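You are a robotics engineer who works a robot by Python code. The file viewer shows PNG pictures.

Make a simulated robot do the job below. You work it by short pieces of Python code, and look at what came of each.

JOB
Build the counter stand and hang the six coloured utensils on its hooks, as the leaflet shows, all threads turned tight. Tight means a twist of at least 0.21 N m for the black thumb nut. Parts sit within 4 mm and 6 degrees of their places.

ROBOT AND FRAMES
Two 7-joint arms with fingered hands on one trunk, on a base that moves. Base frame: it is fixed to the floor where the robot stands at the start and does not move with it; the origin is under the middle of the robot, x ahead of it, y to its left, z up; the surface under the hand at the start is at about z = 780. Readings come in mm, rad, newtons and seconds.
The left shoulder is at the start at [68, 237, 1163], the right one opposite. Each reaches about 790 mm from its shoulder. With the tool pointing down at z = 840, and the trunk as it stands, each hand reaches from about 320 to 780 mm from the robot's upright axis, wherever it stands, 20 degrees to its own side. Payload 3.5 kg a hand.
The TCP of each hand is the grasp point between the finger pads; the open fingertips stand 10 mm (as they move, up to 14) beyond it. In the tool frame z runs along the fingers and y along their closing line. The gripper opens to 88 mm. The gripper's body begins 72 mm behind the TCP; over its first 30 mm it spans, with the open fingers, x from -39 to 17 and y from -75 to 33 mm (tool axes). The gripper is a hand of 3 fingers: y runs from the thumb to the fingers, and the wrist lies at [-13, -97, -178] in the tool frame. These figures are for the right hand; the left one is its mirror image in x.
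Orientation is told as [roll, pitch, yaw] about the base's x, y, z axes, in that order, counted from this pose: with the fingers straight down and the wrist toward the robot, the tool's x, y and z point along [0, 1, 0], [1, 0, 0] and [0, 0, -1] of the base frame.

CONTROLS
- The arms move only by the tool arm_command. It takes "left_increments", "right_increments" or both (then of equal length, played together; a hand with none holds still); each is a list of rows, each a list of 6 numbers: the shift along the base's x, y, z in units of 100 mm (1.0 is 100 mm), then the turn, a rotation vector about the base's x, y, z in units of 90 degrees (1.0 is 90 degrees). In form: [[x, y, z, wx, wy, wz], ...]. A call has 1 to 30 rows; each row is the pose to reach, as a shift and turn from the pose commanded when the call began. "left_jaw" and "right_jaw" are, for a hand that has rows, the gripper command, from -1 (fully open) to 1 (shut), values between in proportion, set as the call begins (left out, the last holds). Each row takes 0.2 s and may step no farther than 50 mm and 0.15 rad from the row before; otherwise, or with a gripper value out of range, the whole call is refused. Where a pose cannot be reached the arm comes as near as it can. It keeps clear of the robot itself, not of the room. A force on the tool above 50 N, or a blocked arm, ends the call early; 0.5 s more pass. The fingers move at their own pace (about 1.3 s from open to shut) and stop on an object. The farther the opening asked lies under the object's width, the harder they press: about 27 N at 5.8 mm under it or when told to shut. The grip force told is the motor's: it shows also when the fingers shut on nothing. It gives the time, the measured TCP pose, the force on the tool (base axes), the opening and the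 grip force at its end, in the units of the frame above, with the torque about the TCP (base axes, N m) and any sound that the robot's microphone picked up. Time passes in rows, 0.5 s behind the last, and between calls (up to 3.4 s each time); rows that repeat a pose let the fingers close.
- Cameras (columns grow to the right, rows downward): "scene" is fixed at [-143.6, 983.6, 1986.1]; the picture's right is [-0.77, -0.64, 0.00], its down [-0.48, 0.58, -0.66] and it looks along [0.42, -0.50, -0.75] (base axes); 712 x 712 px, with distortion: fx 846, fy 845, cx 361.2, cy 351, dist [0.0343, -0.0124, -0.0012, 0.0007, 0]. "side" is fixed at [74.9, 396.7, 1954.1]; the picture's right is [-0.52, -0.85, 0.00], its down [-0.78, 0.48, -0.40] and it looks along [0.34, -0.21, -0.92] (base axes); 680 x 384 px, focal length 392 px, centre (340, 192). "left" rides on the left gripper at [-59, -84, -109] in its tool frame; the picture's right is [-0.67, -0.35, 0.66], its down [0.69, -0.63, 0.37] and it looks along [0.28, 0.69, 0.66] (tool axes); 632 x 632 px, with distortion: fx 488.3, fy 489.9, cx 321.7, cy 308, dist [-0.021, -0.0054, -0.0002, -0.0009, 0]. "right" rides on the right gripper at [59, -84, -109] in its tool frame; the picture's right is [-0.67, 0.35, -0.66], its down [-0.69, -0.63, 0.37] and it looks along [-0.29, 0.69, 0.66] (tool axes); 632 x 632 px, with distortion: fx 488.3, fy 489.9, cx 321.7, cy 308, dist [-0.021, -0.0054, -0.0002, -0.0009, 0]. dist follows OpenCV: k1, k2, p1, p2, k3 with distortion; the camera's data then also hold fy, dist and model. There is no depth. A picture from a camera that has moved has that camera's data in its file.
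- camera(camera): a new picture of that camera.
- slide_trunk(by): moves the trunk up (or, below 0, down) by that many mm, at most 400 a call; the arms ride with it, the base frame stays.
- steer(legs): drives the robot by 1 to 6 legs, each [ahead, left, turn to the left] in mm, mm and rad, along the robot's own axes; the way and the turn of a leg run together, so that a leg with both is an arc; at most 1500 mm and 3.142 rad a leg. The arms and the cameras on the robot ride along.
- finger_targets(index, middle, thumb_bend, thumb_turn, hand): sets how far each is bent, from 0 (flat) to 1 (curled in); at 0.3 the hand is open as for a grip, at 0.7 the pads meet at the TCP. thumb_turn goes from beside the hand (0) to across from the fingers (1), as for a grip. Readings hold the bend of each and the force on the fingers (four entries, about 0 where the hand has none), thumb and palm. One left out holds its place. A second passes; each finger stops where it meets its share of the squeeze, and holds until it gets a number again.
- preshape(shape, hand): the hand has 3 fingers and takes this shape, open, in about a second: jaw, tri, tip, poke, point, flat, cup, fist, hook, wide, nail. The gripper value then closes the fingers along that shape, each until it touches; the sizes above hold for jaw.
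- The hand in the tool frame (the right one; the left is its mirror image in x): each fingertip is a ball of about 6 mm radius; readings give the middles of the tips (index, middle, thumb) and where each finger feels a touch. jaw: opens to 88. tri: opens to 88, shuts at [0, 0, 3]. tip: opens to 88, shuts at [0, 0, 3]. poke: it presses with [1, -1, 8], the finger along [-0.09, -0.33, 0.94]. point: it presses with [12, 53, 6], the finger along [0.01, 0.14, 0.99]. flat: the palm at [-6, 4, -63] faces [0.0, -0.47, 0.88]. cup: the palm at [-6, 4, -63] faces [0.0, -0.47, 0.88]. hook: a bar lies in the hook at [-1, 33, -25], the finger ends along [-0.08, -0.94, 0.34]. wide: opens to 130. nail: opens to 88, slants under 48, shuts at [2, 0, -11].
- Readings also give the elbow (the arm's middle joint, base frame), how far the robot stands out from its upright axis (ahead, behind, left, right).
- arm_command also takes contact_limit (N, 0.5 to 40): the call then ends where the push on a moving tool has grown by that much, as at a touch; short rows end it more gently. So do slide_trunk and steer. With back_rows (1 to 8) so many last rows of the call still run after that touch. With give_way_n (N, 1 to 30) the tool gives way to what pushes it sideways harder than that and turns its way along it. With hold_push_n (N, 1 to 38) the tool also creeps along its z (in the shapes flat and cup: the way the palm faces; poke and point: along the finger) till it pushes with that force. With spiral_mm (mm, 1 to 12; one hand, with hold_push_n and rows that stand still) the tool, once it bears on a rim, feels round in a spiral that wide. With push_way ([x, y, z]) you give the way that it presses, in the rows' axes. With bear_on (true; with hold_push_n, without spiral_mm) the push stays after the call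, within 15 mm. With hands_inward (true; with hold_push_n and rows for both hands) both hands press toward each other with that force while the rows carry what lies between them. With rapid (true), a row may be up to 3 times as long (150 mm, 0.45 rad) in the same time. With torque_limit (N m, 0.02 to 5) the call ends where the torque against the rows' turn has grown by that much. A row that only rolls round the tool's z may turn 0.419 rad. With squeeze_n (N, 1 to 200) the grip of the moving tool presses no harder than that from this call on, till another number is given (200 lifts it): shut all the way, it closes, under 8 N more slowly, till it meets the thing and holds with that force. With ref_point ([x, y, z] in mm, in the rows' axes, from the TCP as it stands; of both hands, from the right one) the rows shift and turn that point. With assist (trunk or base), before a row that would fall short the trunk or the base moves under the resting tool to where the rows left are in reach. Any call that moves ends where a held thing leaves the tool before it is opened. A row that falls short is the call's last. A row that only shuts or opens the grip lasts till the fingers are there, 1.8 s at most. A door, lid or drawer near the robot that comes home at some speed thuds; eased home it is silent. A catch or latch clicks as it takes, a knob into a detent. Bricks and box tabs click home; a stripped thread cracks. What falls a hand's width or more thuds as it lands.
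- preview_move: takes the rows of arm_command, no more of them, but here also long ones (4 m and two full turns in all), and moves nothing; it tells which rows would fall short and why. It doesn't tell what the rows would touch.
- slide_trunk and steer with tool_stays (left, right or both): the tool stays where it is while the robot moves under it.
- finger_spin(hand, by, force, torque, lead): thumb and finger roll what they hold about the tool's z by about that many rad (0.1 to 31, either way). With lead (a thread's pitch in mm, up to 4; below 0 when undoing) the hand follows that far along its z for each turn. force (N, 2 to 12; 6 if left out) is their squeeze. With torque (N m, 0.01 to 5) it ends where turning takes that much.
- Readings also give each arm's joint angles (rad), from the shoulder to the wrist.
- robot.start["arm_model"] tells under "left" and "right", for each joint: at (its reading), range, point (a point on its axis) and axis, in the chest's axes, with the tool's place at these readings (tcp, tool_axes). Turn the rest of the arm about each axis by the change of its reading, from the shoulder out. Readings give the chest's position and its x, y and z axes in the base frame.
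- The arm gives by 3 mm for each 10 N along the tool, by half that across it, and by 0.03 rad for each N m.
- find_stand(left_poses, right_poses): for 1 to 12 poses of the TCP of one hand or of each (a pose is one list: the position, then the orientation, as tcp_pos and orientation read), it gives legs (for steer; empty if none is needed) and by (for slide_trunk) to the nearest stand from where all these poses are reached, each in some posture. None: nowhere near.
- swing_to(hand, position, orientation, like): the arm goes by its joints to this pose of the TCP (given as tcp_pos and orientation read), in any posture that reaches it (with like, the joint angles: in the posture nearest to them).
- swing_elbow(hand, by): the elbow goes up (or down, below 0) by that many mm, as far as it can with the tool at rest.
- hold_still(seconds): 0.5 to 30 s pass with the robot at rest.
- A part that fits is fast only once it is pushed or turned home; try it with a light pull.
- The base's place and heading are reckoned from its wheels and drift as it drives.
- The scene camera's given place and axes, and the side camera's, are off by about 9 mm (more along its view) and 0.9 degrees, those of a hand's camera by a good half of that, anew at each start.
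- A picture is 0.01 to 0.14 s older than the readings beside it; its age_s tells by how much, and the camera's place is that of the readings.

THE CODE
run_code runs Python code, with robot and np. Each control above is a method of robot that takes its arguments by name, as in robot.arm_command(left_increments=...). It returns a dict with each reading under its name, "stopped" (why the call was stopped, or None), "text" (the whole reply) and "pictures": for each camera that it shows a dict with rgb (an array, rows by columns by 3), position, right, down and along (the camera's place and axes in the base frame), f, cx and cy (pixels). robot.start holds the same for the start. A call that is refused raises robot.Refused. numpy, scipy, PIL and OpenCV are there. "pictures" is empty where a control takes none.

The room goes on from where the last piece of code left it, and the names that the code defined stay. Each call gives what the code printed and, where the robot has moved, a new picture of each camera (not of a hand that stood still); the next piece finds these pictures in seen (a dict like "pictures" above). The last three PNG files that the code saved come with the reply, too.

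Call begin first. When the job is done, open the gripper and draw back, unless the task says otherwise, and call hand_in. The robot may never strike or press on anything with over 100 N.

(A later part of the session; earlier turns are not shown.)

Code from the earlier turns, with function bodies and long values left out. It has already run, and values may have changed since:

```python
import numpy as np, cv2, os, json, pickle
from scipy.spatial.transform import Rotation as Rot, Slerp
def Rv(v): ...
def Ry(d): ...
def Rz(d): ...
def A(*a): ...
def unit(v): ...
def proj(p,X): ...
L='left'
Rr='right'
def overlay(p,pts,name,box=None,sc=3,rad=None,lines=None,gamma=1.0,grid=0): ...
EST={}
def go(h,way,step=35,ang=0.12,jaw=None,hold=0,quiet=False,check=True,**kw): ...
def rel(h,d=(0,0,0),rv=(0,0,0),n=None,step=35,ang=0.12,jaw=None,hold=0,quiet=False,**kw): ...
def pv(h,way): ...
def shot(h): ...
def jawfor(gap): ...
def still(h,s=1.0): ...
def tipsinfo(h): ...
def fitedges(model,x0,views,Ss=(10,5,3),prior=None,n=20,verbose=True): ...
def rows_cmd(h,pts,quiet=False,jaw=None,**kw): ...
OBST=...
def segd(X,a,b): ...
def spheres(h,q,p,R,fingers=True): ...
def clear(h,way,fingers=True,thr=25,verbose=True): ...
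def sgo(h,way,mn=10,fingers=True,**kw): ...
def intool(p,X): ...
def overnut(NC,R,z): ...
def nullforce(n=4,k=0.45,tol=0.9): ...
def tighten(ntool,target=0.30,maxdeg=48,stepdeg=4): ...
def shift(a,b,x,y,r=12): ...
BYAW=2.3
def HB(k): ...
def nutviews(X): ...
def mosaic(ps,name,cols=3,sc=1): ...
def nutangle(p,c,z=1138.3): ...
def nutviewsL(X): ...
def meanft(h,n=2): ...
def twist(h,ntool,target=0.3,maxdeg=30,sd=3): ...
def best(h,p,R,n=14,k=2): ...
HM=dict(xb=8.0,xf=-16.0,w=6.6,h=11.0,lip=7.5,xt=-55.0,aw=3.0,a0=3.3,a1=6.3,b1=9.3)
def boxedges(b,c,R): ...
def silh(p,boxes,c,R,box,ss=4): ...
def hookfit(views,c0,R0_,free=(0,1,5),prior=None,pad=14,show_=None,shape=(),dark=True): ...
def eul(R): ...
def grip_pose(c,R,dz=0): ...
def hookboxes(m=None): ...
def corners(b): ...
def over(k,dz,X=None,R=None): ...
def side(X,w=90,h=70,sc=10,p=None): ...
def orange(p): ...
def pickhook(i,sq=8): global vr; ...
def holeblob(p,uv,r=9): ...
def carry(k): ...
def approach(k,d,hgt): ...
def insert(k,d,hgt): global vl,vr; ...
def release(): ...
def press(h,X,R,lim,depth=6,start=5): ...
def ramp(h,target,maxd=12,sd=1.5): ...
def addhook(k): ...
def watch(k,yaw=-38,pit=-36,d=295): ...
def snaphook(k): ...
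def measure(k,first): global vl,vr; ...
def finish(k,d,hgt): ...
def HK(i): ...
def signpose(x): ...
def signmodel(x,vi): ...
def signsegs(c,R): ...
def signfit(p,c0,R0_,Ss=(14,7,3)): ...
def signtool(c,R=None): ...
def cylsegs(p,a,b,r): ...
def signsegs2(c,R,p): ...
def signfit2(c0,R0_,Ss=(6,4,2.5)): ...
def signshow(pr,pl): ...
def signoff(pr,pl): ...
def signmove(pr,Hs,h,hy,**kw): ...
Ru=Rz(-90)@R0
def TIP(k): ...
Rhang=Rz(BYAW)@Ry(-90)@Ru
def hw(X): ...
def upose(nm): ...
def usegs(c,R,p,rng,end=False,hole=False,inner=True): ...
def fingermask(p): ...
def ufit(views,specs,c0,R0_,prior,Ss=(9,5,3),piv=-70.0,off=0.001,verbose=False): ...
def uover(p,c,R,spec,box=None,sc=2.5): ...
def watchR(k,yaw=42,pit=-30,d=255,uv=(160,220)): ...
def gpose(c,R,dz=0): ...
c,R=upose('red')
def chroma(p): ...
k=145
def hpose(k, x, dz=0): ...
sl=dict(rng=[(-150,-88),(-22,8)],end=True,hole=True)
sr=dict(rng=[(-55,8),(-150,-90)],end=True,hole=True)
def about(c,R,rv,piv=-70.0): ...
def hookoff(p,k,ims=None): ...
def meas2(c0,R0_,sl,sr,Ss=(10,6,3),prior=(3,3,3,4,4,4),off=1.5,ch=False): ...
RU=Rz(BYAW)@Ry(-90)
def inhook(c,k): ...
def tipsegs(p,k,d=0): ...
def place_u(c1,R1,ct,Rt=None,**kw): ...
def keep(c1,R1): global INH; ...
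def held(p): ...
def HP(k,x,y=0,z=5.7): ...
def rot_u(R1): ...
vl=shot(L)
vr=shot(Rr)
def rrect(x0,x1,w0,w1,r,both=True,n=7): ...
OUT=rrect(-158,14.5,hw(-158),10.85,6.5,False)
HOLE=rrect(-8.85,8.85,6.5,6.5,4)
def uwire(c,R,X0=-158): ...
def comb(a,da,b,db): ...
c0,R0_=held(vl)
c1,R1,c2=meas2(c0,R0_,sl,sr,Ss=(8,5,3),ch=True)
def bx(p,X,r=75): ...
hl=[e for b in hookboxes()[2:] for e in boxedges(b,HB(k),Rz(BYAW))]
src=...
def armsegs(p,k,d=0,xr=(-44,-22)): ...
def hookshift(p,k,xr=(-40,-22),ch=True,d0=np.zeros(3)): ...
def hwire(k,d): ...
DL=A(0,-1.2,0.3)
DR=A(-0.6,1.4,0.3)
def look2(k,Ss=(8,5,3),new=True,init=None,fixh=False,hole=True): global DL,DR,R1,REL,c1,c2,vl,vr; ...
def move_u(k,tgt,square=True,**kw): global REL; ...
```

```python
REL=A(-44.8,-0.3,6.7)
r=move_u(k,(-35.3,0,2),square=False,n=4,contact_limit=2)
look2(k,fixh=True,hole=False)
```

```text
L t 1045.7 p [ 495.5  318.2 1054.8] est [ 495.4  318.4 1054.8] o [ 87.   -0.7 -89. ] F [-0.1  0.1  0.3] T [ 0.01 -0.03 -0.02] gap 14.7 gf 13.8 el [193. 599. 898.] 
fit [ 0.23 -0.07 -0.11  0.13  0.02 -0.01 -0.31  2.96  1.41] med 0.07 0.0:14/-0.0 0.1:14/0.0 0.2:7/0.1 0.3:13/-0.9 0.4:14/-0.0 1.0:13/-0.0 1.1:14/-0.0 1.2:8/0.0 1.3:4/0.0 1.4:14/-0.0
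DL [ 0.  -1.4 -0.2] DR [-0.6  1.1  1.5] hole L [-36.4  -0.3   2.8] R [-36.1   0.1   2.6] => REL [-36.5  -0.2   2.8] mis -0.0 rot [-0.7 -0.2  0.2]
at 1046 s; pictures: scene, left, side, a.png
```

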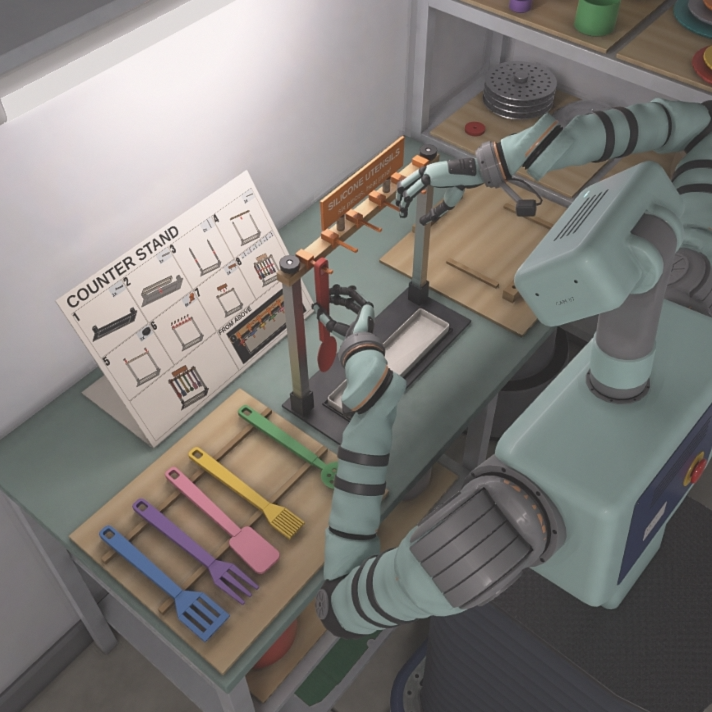

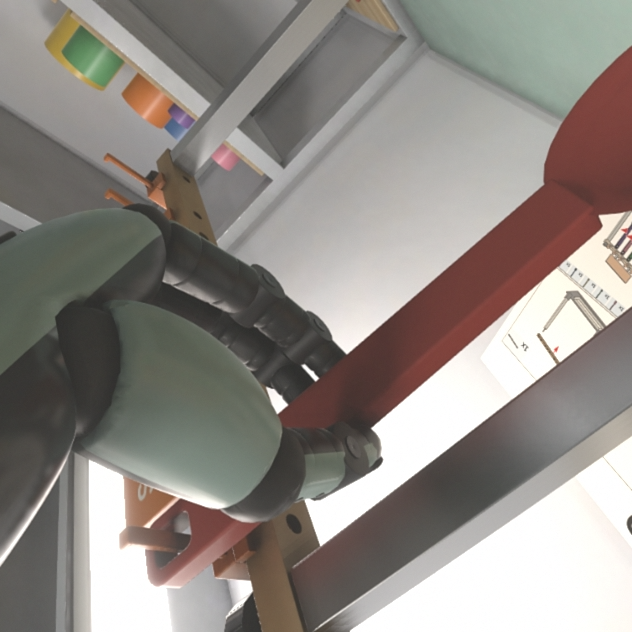

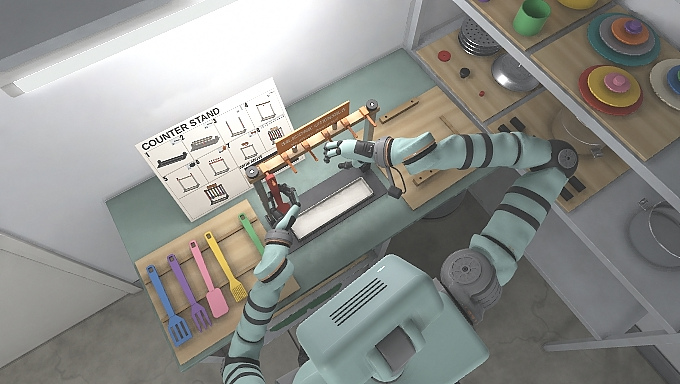

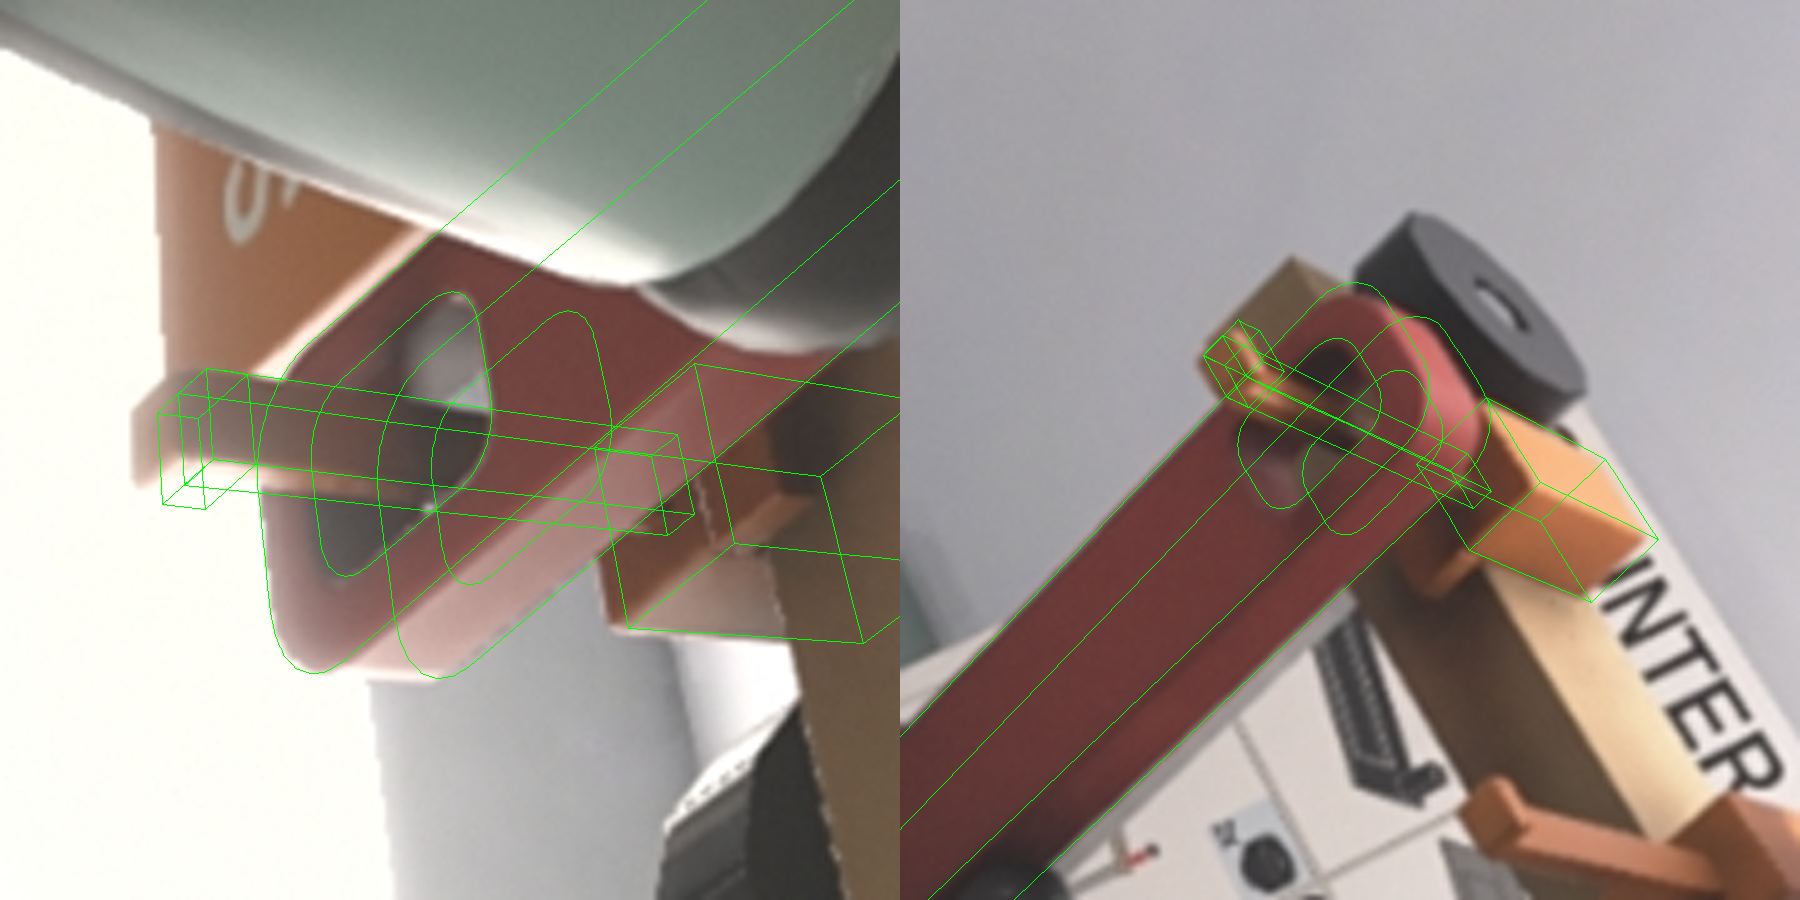

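```python
print(meanft(L,2))
r=rel(L,(0,0,-4),n=2,quiet=True)
r=rel(L,(0,0,-3.5),n=7,contact_limit=1.5)
print(meanft(L,2))
look2(k,fixh=True,hole=False)
```

```text
(array([ 0.05,  0.05, -0.6 ]), array([-0.03,  0.  , -0.02]))
 L t 1048.9 p [ 494.9  318.7 1049.1] est [ 494.9  318.7 1049.1] o [ 87.1  -0.7 -89. ] F [-0.2 -1.5  2.4] T [ 0.    0.   -0.01] gap 14.5 gf 13.9 el [187. 605. 897.] STOP: stopped in row 6 (left hand): the force on the tool changed by as much as was asked; the commanded pose now lies on the row's line, as far along as th
(array([ 0.3, -0.3,  1.8]), array([ 0.03 , -0.025,  0.005]))
fit [ 0.64 -0.03 -0.15 -0.97  0.1  -0.21 -0.25  3.42  0.74] med 0.13 0.0:14/-0.0 0.1:14/0.1 0.2:8/0.2 0.3:13/-0.9 0.4:10/-0.0 1.0:14/0.0 1.1:14/-0.1 1.2:8/0.0 1.3:3/-0.1 1.4:1/0.1
DL [ 0.  -1.4 -0.2] DR [-0.6  1.1  1.5] hole L [-36.9  -0.4  -2.1] R [-36.5   0.5  -3. ] => REL [-37.2  -0.1  -2.6] mis 0.1 rot [-1.7 -0.2 -0. ]
at 1050 s; pictures: scene, left, side, a.png
```

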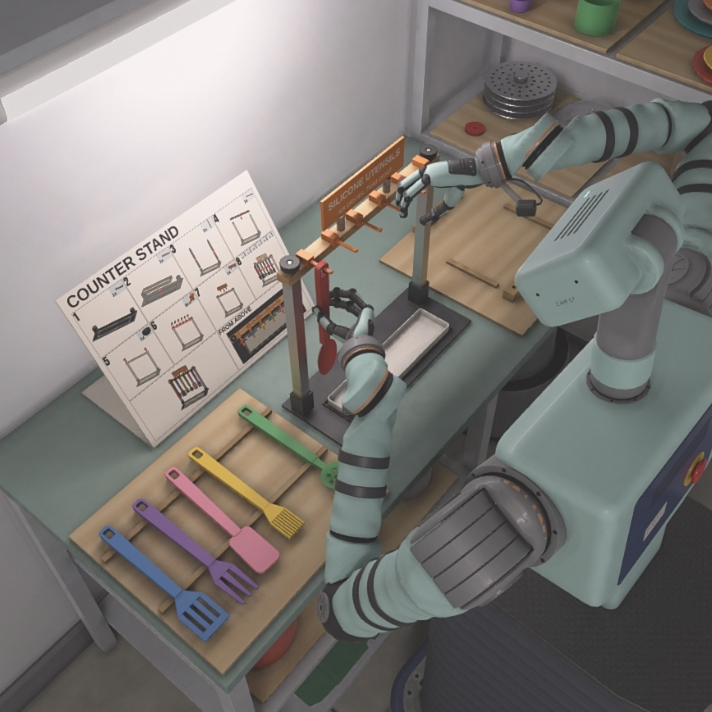

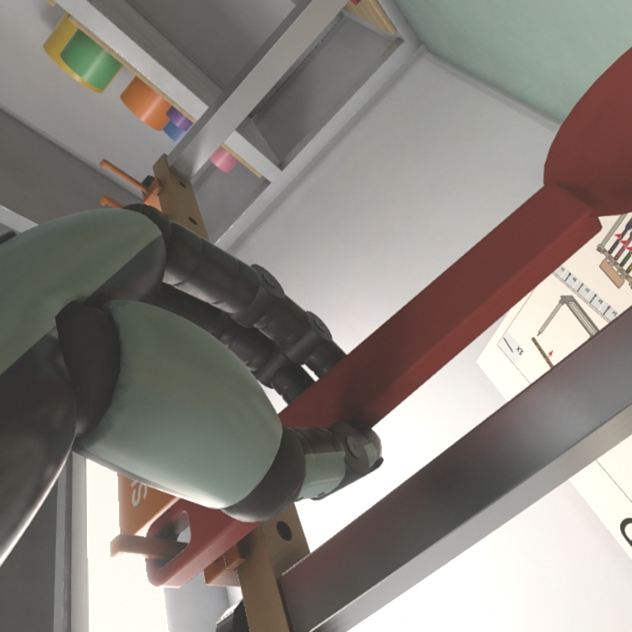

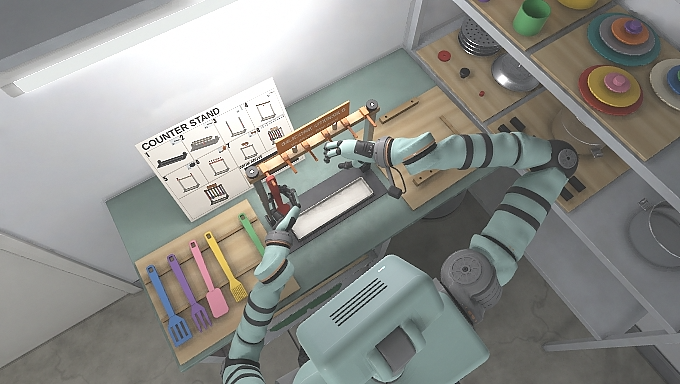

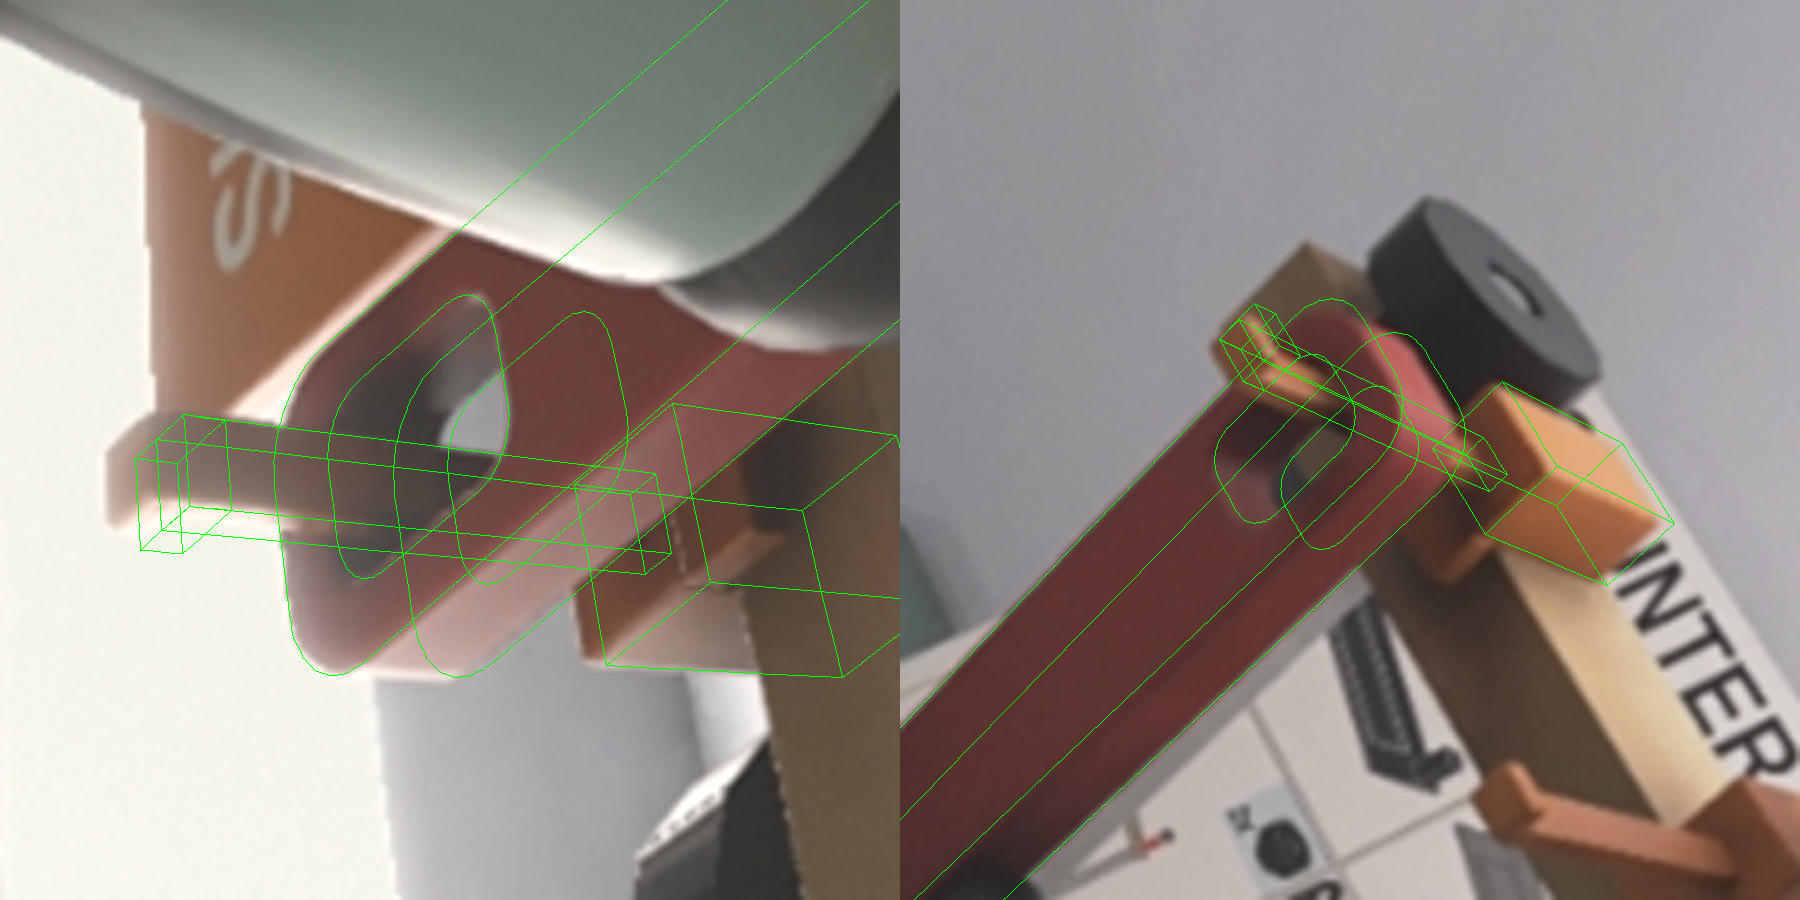

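```python
r=rel(L,(0,0,0.4),n=1,quiet=True)
r=rel(L,(0,0,0),n=1,jaw=jawfor(36),hold=4); tipsinfo(L)
r=rel(L,Rz(BYAW)@A(-30,0,0),n=5,contact_limit=2)
still(L,2)
vl=shot(L); vr=shot(Rr)
c0=HP(k,-35.3,0,-2.85)
sh=dict(rng=[(-150,-100),(-60,8)],end=True,hole=False)
c1,R1,c2=meas2(c0,RU,sh,sh,ch=True)
print(inhook(c1,k),inhook(c2,k),rot_u(R1))
mosaic([overlay(vl,[],None,box=(0,0,632,632),sc=1.5,lines=uwire(c1,R1)+hwire(k,0)),overlay(vr,[],None,box=bx(vr,c1,90),sc=5,lines=uwire(c2,R1)+hwire(k,0))],'a.png',2)
```

```text
L t 1052.6 p [ 495.6  319.9 1051.6] est [ 495.2  319.2 1050.4] o [ 87.   -0.7 -89. ] F [-0.7 -0.4 -0.7] T [-0.02  0.   -0.03] gap 35.3 gf 0.0 el [192. 604. 895.] 
   tips [[-4.1, 24.0, 2.9], [9.3, 24.2, 3.2], [0.6, -24.7, 2.7]] ff [0.0, 0.0, 0.1, 0.0, 0.0, 0.0] bend [0.54, 0.53, 0.54, 1.0]
 L t 1054.2 p [ 464.5  318.5 1049. ] est [ 465.1  318.1 1050.1] o [ 87.   -0.7 -89. ] F [0.7 1.2 0.6] T [-0.01 -0.02  0.  ] gap 35.3 gf 0.2 el [172. 602. 886.] 
still L t 1056.2 p [ 464.8  318.5 1049. ] est [ 465.1  318.1 1050.1] o [ 87.   -0.7 -89. ] F [ 0.2 -0.1 -0.5] T [ 0.02  0.02 -0.01] gap 35.3 gf 0.1 el [172. 602. 886.] 
fit [ 0.24 -0.62  0.96 -1.54  0.08 -0.01 -0.19  2.7   1.08] med 0.08 0.0:14/-0.0 0.1:14/0.1 0.2:4/0.7 0.3:7/-0.5 0.4:12/-0.0 1.0:13/0.0 1.1:3/0.0 1.2:14/-0.1 1.3:13/-0.0 1.4:1/0.1
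[-36.164  -0.634  -2.608] [-36.246   2.069  -1.527] [-1.535  0.077 -0.011]
at 1056 s; pictures: scene, left, side, a.png
```

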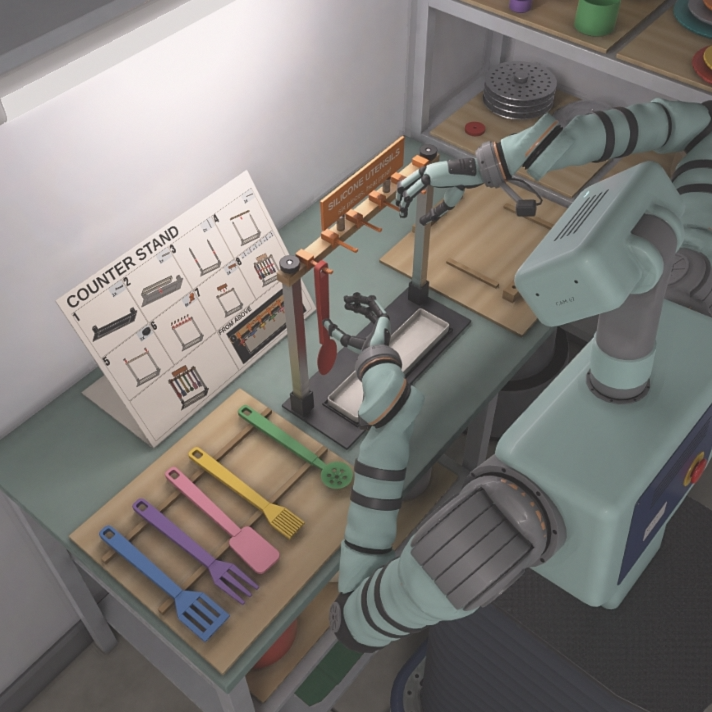

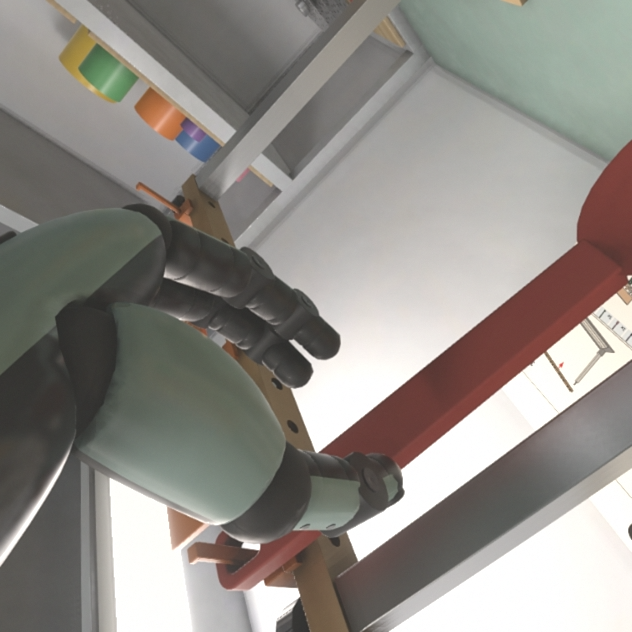

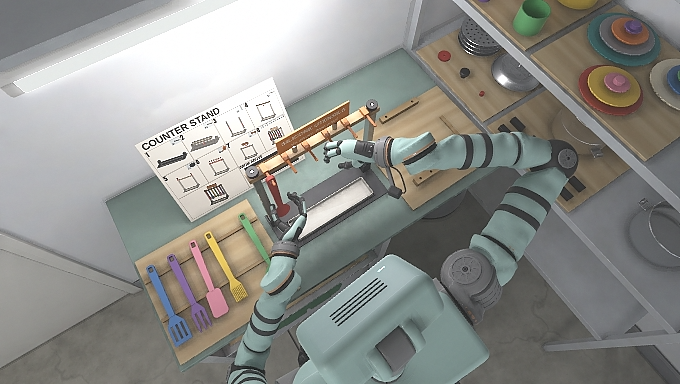

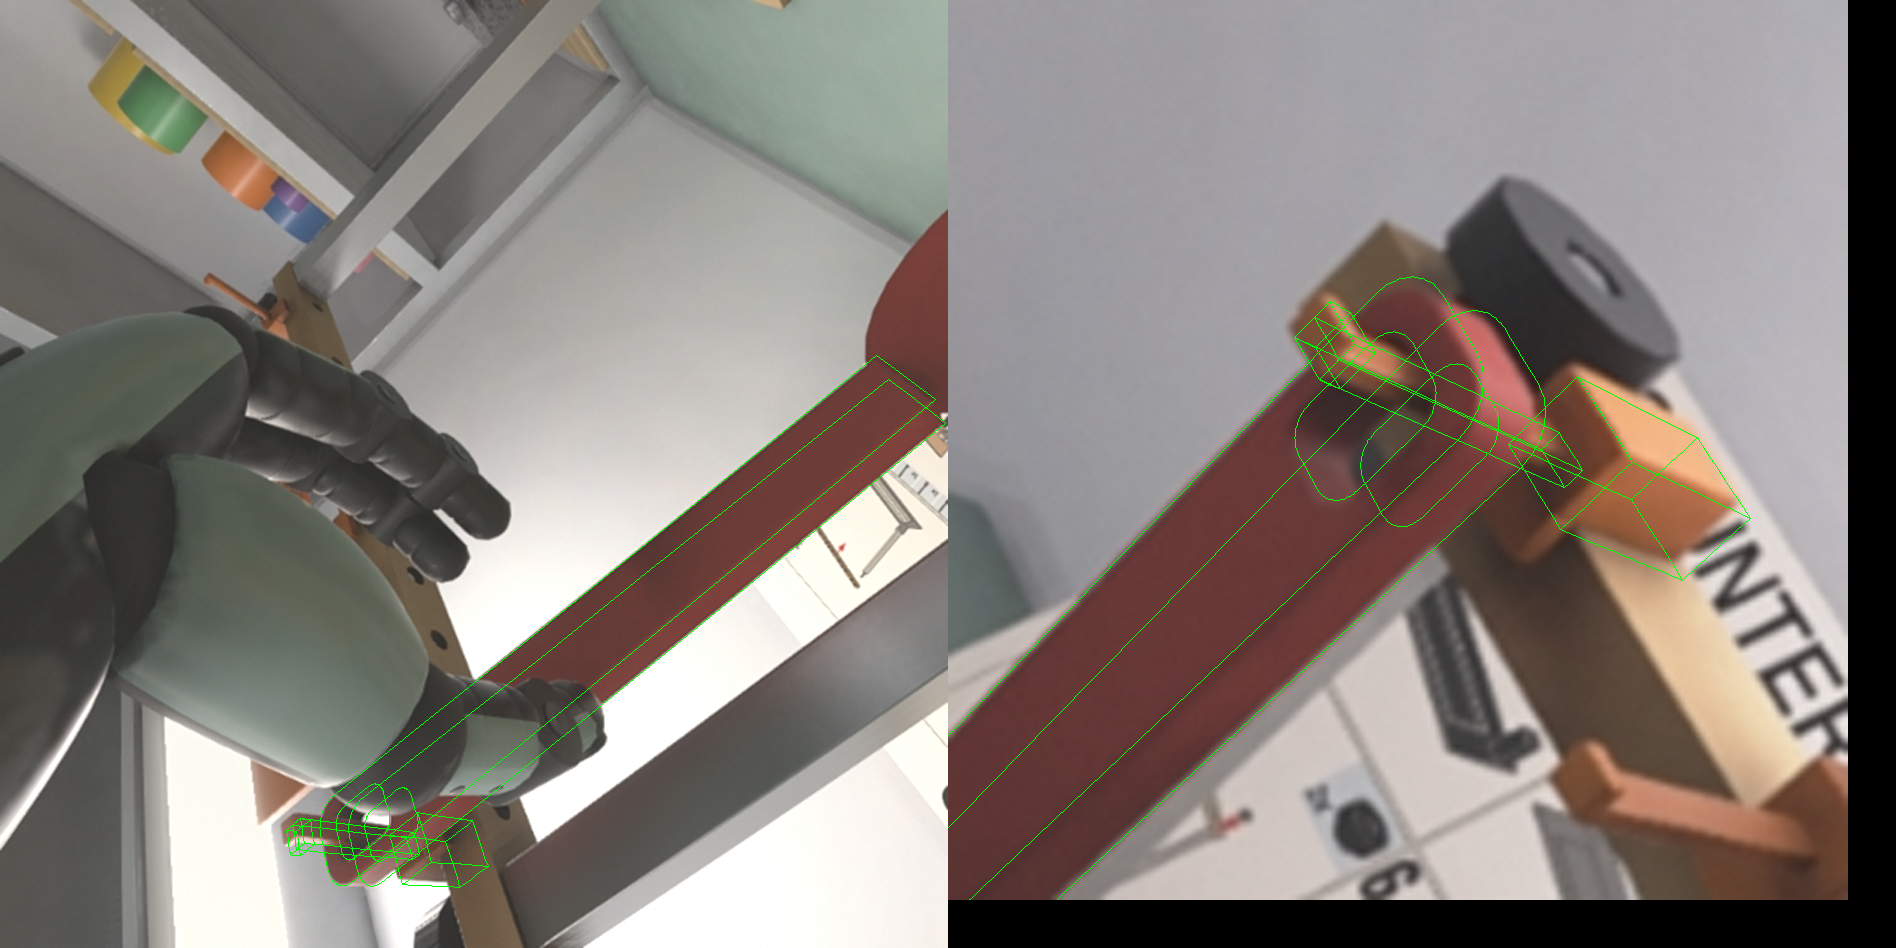

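```python
def addU(k): OBST['u%d'%k]=(HP(k,-35.3,0,5),HP(k,-35.3,0,-160),11); OBST['uh%d'%k]=(HP(k,-35.3,0,-185),HP(k,-35.3,0,-215),25)
addU(145)
def back_to(nm):
    c,R=upose(nm); pg,Rg=gpose(c,R,30); y=EST[L][0][1]
    w=[(A(445,y,1045),Rhang),(A(445,max(y,330),1025),Rhang),(A(455,390,1005),Rhang),(A(485,450,1000),Rhang),(A(505,max(490,(pg[1]+450)/2),990),Ry(-45)@Ru),(pg+A(0,0,60),Rg),(pg,Rg)]
    return w
w=back_to('blue'); print(pv(L,w)); print(clear(L,w))
watchR(87)
```

```text
every row is in reach
left fingertips at the last pose, as now bent (base frame): [[504.0, 702.0, 832.0], [519.0, 702.0, 832.0], [508.0, 751.0, 832.0]]
29
 R t 1058.1 p [ 439.8  123.5 1169.8] est [ 439.6  123.4 1168.8] o [  0.1 -30.2  42.1] F [-0.5 -0.3 -0.2] T [-0.03  0.01 -0.03] gap 22.7 gf 0.0 el [ 108. -200. 1264.]
at 1058 s; pictures: scene, right, side
```

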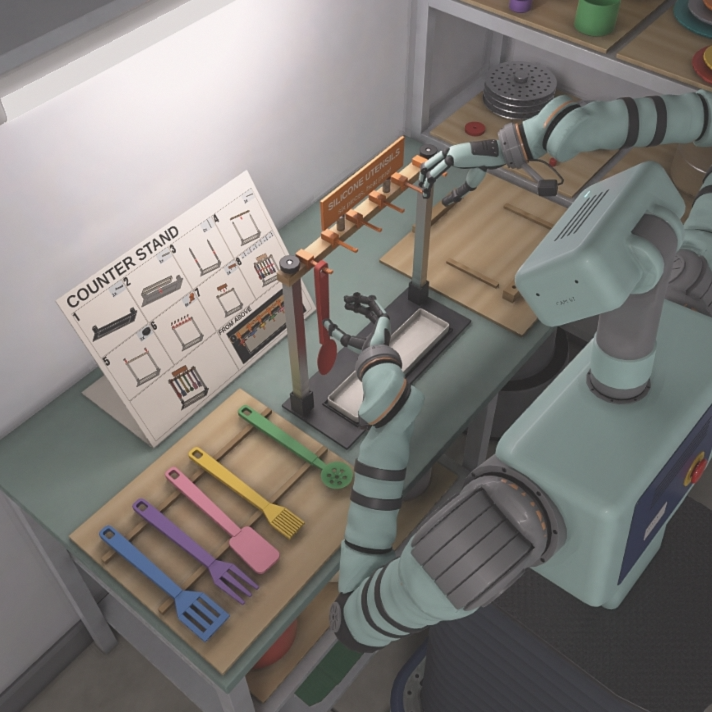

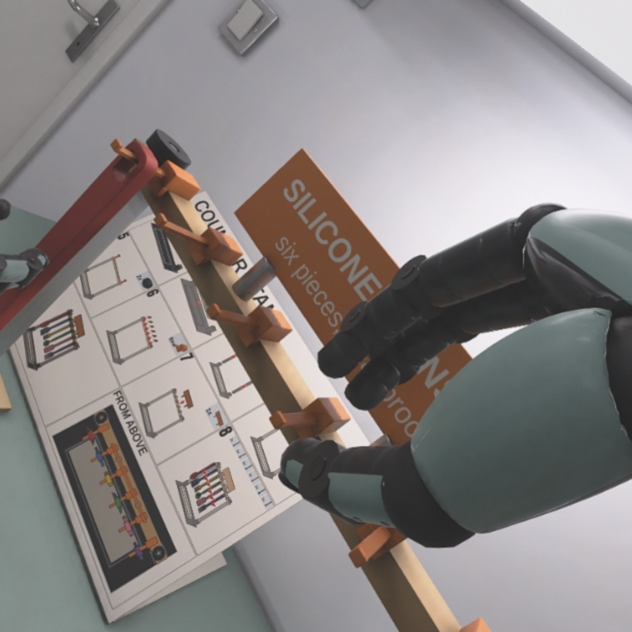

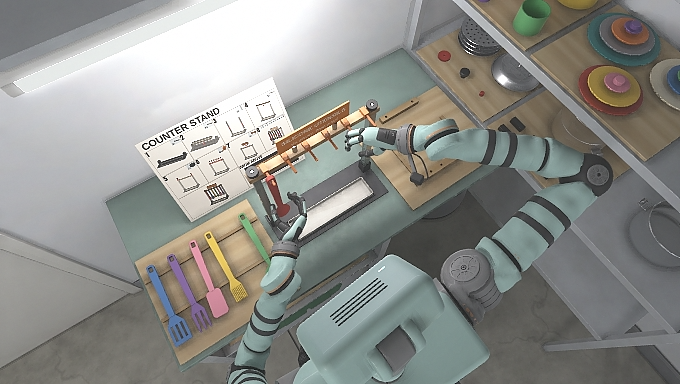

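```python
def hover(nm):
    global vl,c,R
    sgo(L,back_to(nm),mn=15)
    vl=shot(L); c,R=upose(nm); fingermask(vl); spec=dict(rng=[(-150,-92),(-20,6)],end=True)
    (cc,RR_),=ufit([chroma(vl)],[spec],c,R,[2,3,0.01,0.01,0.01,2],verbose=True)
    print('shift of grip point',(cc+RR_@A(-70.5,0,0)-c-R@A(-70.5,0,0)).round(1),'yaw',eul(R)[2].round(1),'->',eul(RR_)[2].round(1))
    overlay(vl,[],'a.png',box=(0,0,632,632),sc=1.8,lines=uwire(cc,RR_))
    return cc,RR_
cc,RR_=hover('blue')
```

```text
L t 1063.6 p [509.2 727.4 835.1] est [509.1 726.9 835.3] o [ -0.1   0.  -89. ] F [-0.1  0.2  0.1] T [-0.06  0.02  0.  ] gap 35.3 gf 0.0 el [ 240.  792. 1089.] 
fit [0.56 0.64 0.   0.   0.   0.82 0.   0.   0.  ] med 0.36 0.0:14/1.1 0.1:12/-0.4 0.3:14/-0.0 0.4:14/0.1
shift of grip point [0.6 0.6 0. ] yaw 0.8 -> 1.6
at 1064 s; pictures: scene, left, side, a.png
```

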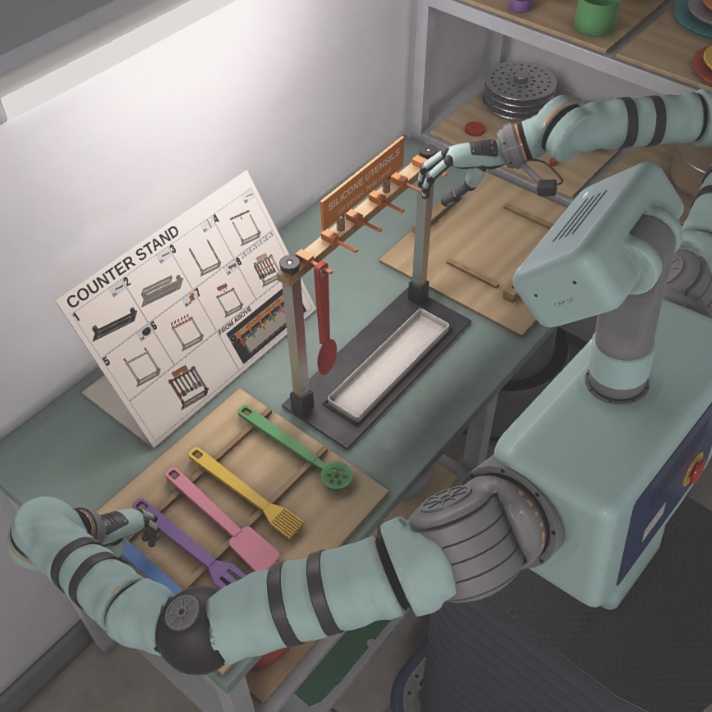

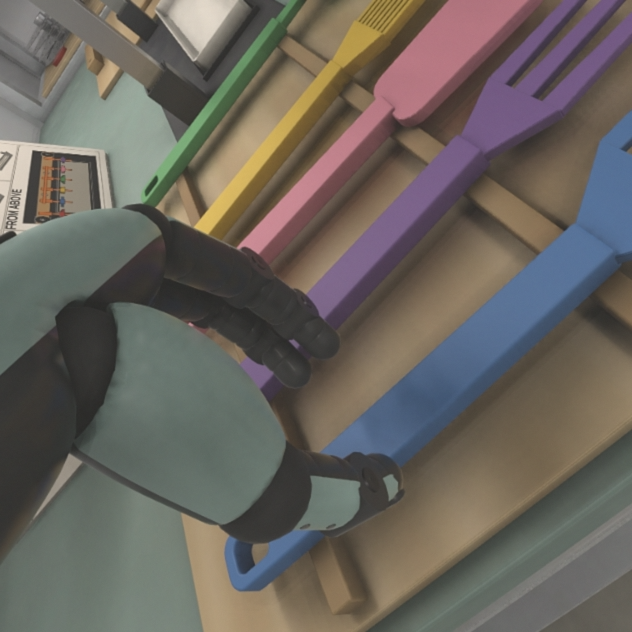

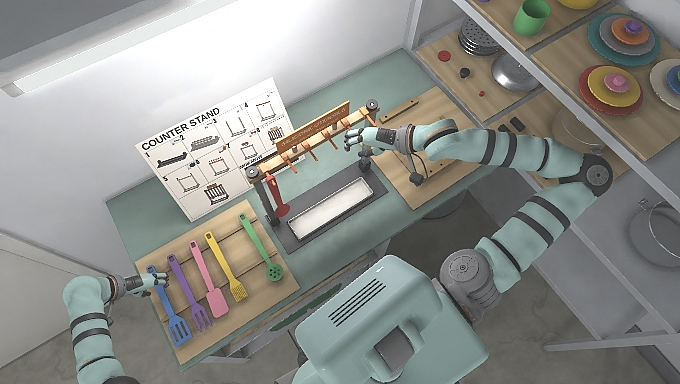

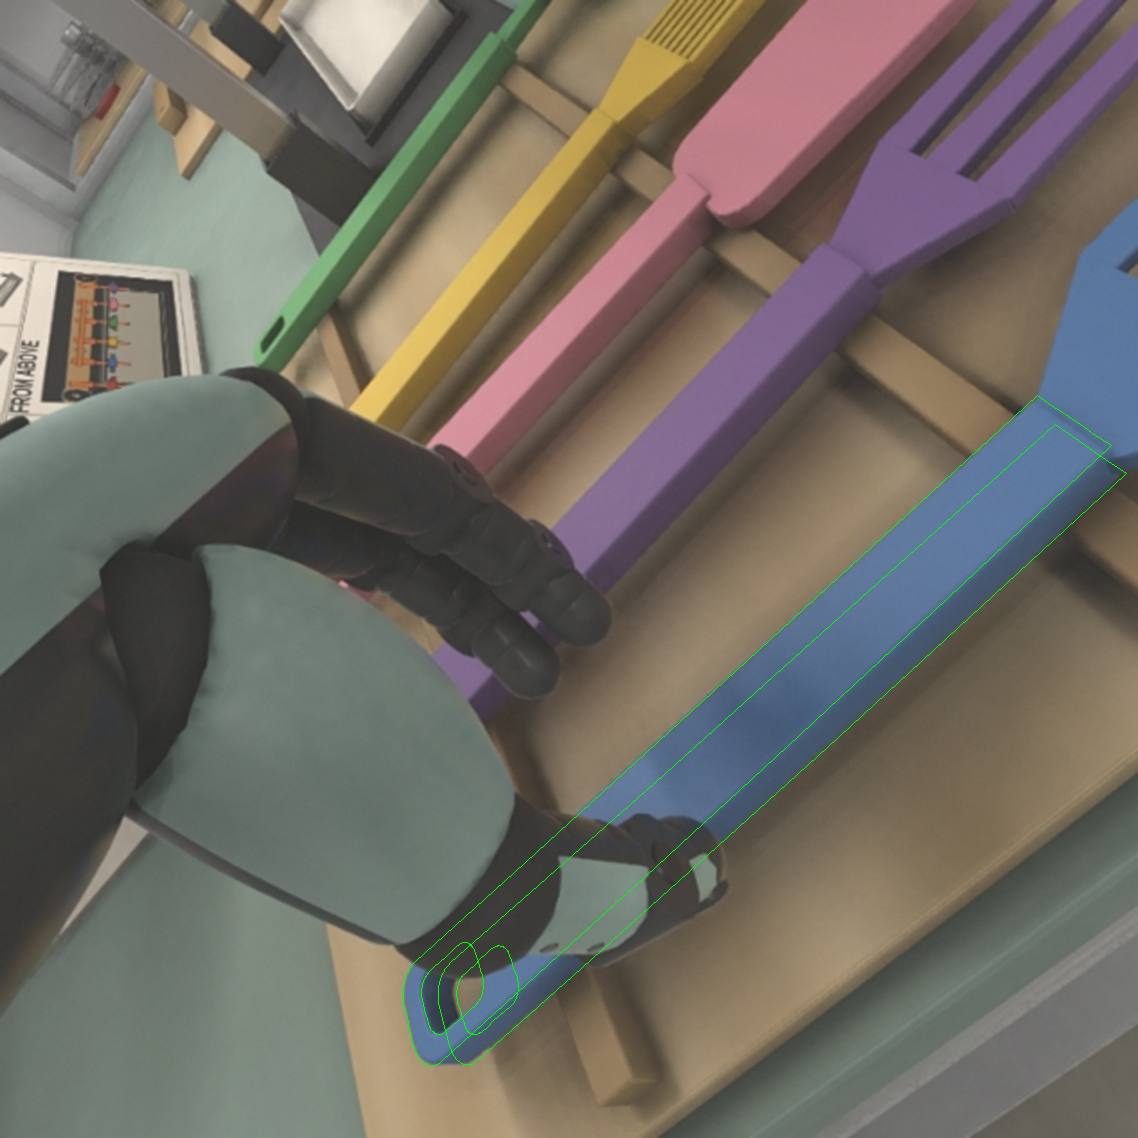

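```python
def pick(cc,RR_,dz=-0.5):
    global vl,INH
    pg,Rg=gpose(cc,RR_,dz); pg=pg-A(0,0.5,0)
    go(L,(pg+A(0,0,10),Rg),step=10,quiet=True)
    r=go(L,(pg,Rg),step=4,contact_limit=3)
    if r['stopped']: raise RuntimeError('touch')
    rel(L,(0,0,0),n=1,jaw=1.0,squeeze_n=14,hold=5); tipsinfo(L)
    rel(L,(0,0,24),n=4); tipsinfo(L)
    INH=(A(69.5,-1,-2.9),Ru.T@Ry(-3))
    vl=shot(L); c0,R0_=held(vl)
    overlay(vl,[],'a.png',box=(0,0,632,632),sc=1.5,lines=uwire(c0,R0_))
pick(cc,RR_)
```

```text
L t 1065.7 p [510.4 726.  804.7] est [509.8 726.7 804.9] o [  0.   -0.2 -88.1] F [-0.3 -0.6 -0.6] T [0.01 0.01 0.01] gap 35.3 gf 0.0 el [ 242.  783. 1071.] 
 L t 1067.7 p [510.4 726.2 804.7] est [509.9 726.6 804.8] o [  0.   -0.2 -88.1] F [-0.5 -0.6 -0.2] T [-0.02  0.    0.02] gap 14.3 gf 14.2 el [ 242.  783. 1071.] 
   tips [[-4.9, 12.6, 2.7], [8.9, 11.6, 3.7], [-1.2, -16.1, 1.9]] ff [8.4, 5.1, 0.1, 0.0, 13.4, 0.1] bend [0.65, 0.64, 0.62, 1.0]
 L t 1069.0 p [509.7 726.  828.6] est [509.9 726.4 828.8] o [  0.1  -0.2 -88.1] F [ 0.  -0.2 -0.9] T [-0.01  0.01  0.01] gap 14.1 gf 14.2 el [ 242.  788. 1084.] 
   tips [[-4.9, 12.6, 2.7], [8.9, 11.6, 3.7], [-1.2, -16.1, 1.9]] ff [8.2, 5.2, 0.0, 0.1, 13.5, 0.0] bend [0.65, 0.64, 0.62, 1.0]
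at 1069 s; pictures: scene, left, side, a.png
```

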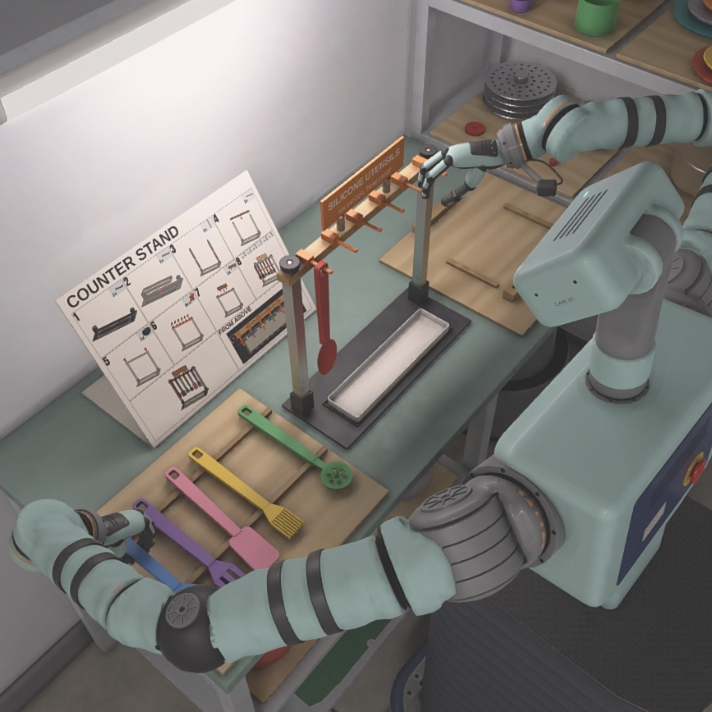

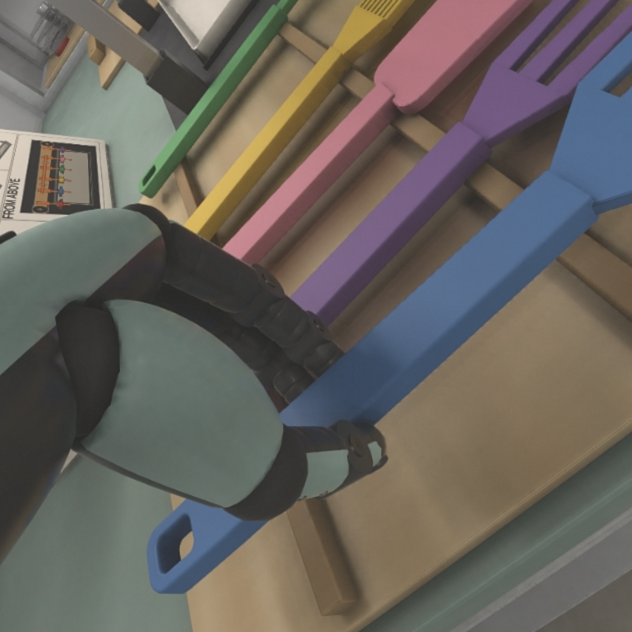

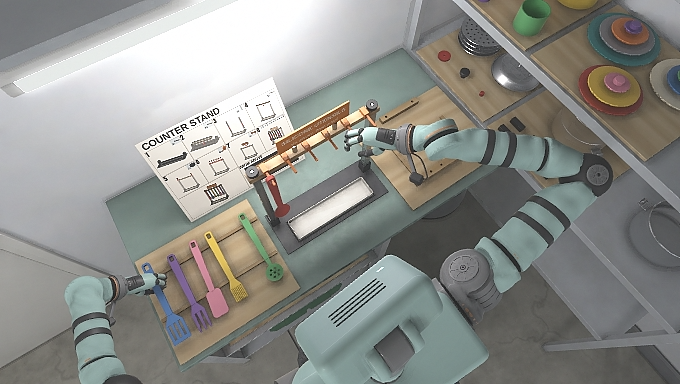

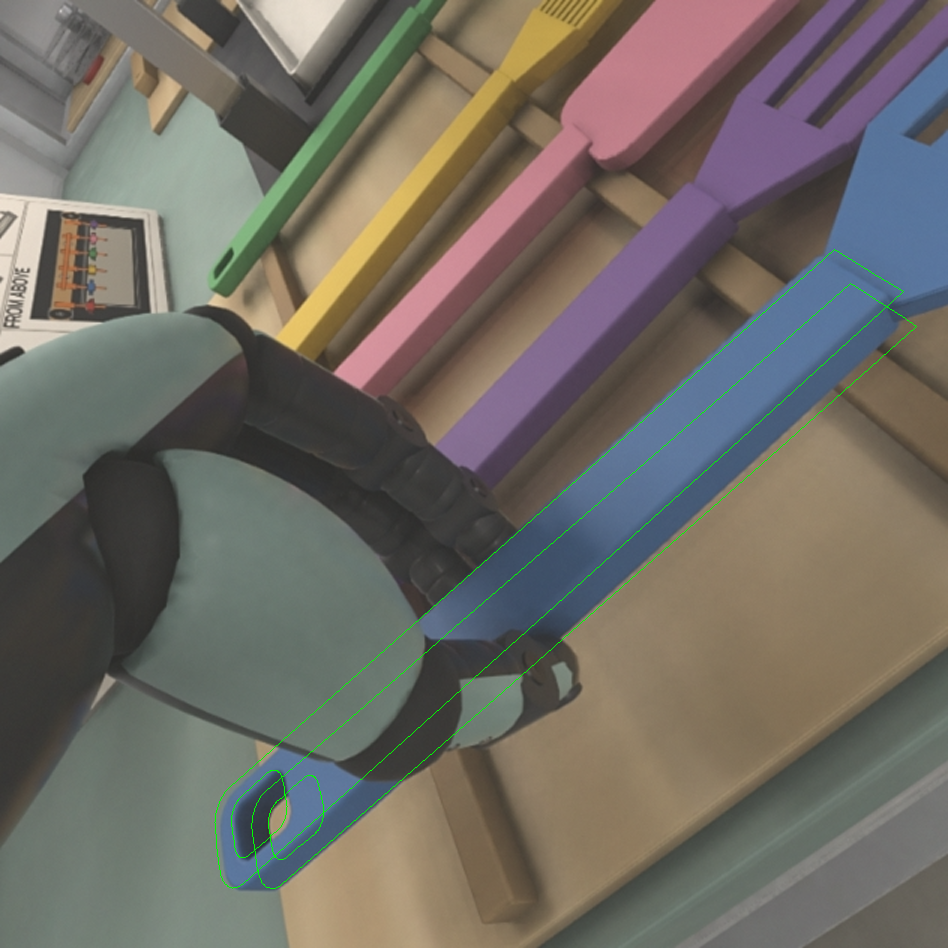

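```python
def carry(k,x=-80):
    p0,R0_=EST[L]; y=hpose(k,x)[1]
    w=[(p0+A(0,0,70),R0_),(A(508,max(480,(p0[1]+450)/2),1000),Ry(-45)@Ru),(A(490,445,1005),Rhang),(A(455,390,1010),Rhang),(A(445,330,1030),Rhang),(A(445,y+10,1050),Rhang),(hpose(k,x),Rhang)]
    sgo(L,w,mn=12,step=30,ang=0.1); tipsinfo(L)
k=87; carry(k)
DL=A(-0.5,-1.2,0); DR=A(-1,1.2,0.8)
look2(k,Ss=(12,7,4,3))
```

```text
L t 1075.9 p [ 453.6  260.4 1058.5] est [ 453.9  259.9 1058.7] o [ 89.8  -0.1 -87.7] F [-0.1  1.  -1.5] T [ 0.01 -0.03  0.  ] gap 15.1 gf 14.4 el [213. 578. 908.] 
   tips [[-4.9, 12.6, 2.7], [9.6, 13.2, 3.2], [-0.1, -14.1, 2.5]] ff [8.0, 5.4, 0.0, 0.1, 13.4, 0.1] bend [0.65, 0.64, 0.62, 1.0]
fit [-0.02 -0.83 -0.48  1.95  0.47 -0.37  0.44  0.29  1.52] med 0.27 0.0:14/-0.1 0.1:14/0.3 0.2:7/0.2 0.3:7/-0.3 0.4:14/0.3 0.5:14/0.0 0.6:14/-0.2 1.0:13/-0.4 1.1:14/0.0 1.4:14/0.3 1.5:14/0.2 1.6:14/-0.3
DL [-0.5 -0.2 -0.2] DR [-1.   1.2  0.9] hole L [-84.2   0.2   4.6] R [-83.3  -0.9   5.1] => REL [-83.3  -0.6   5.2] mis 0.7 rot [ 1.9 -2.4 -0.2]
at 1076 s; pictures: scene, left, side, a.png
```

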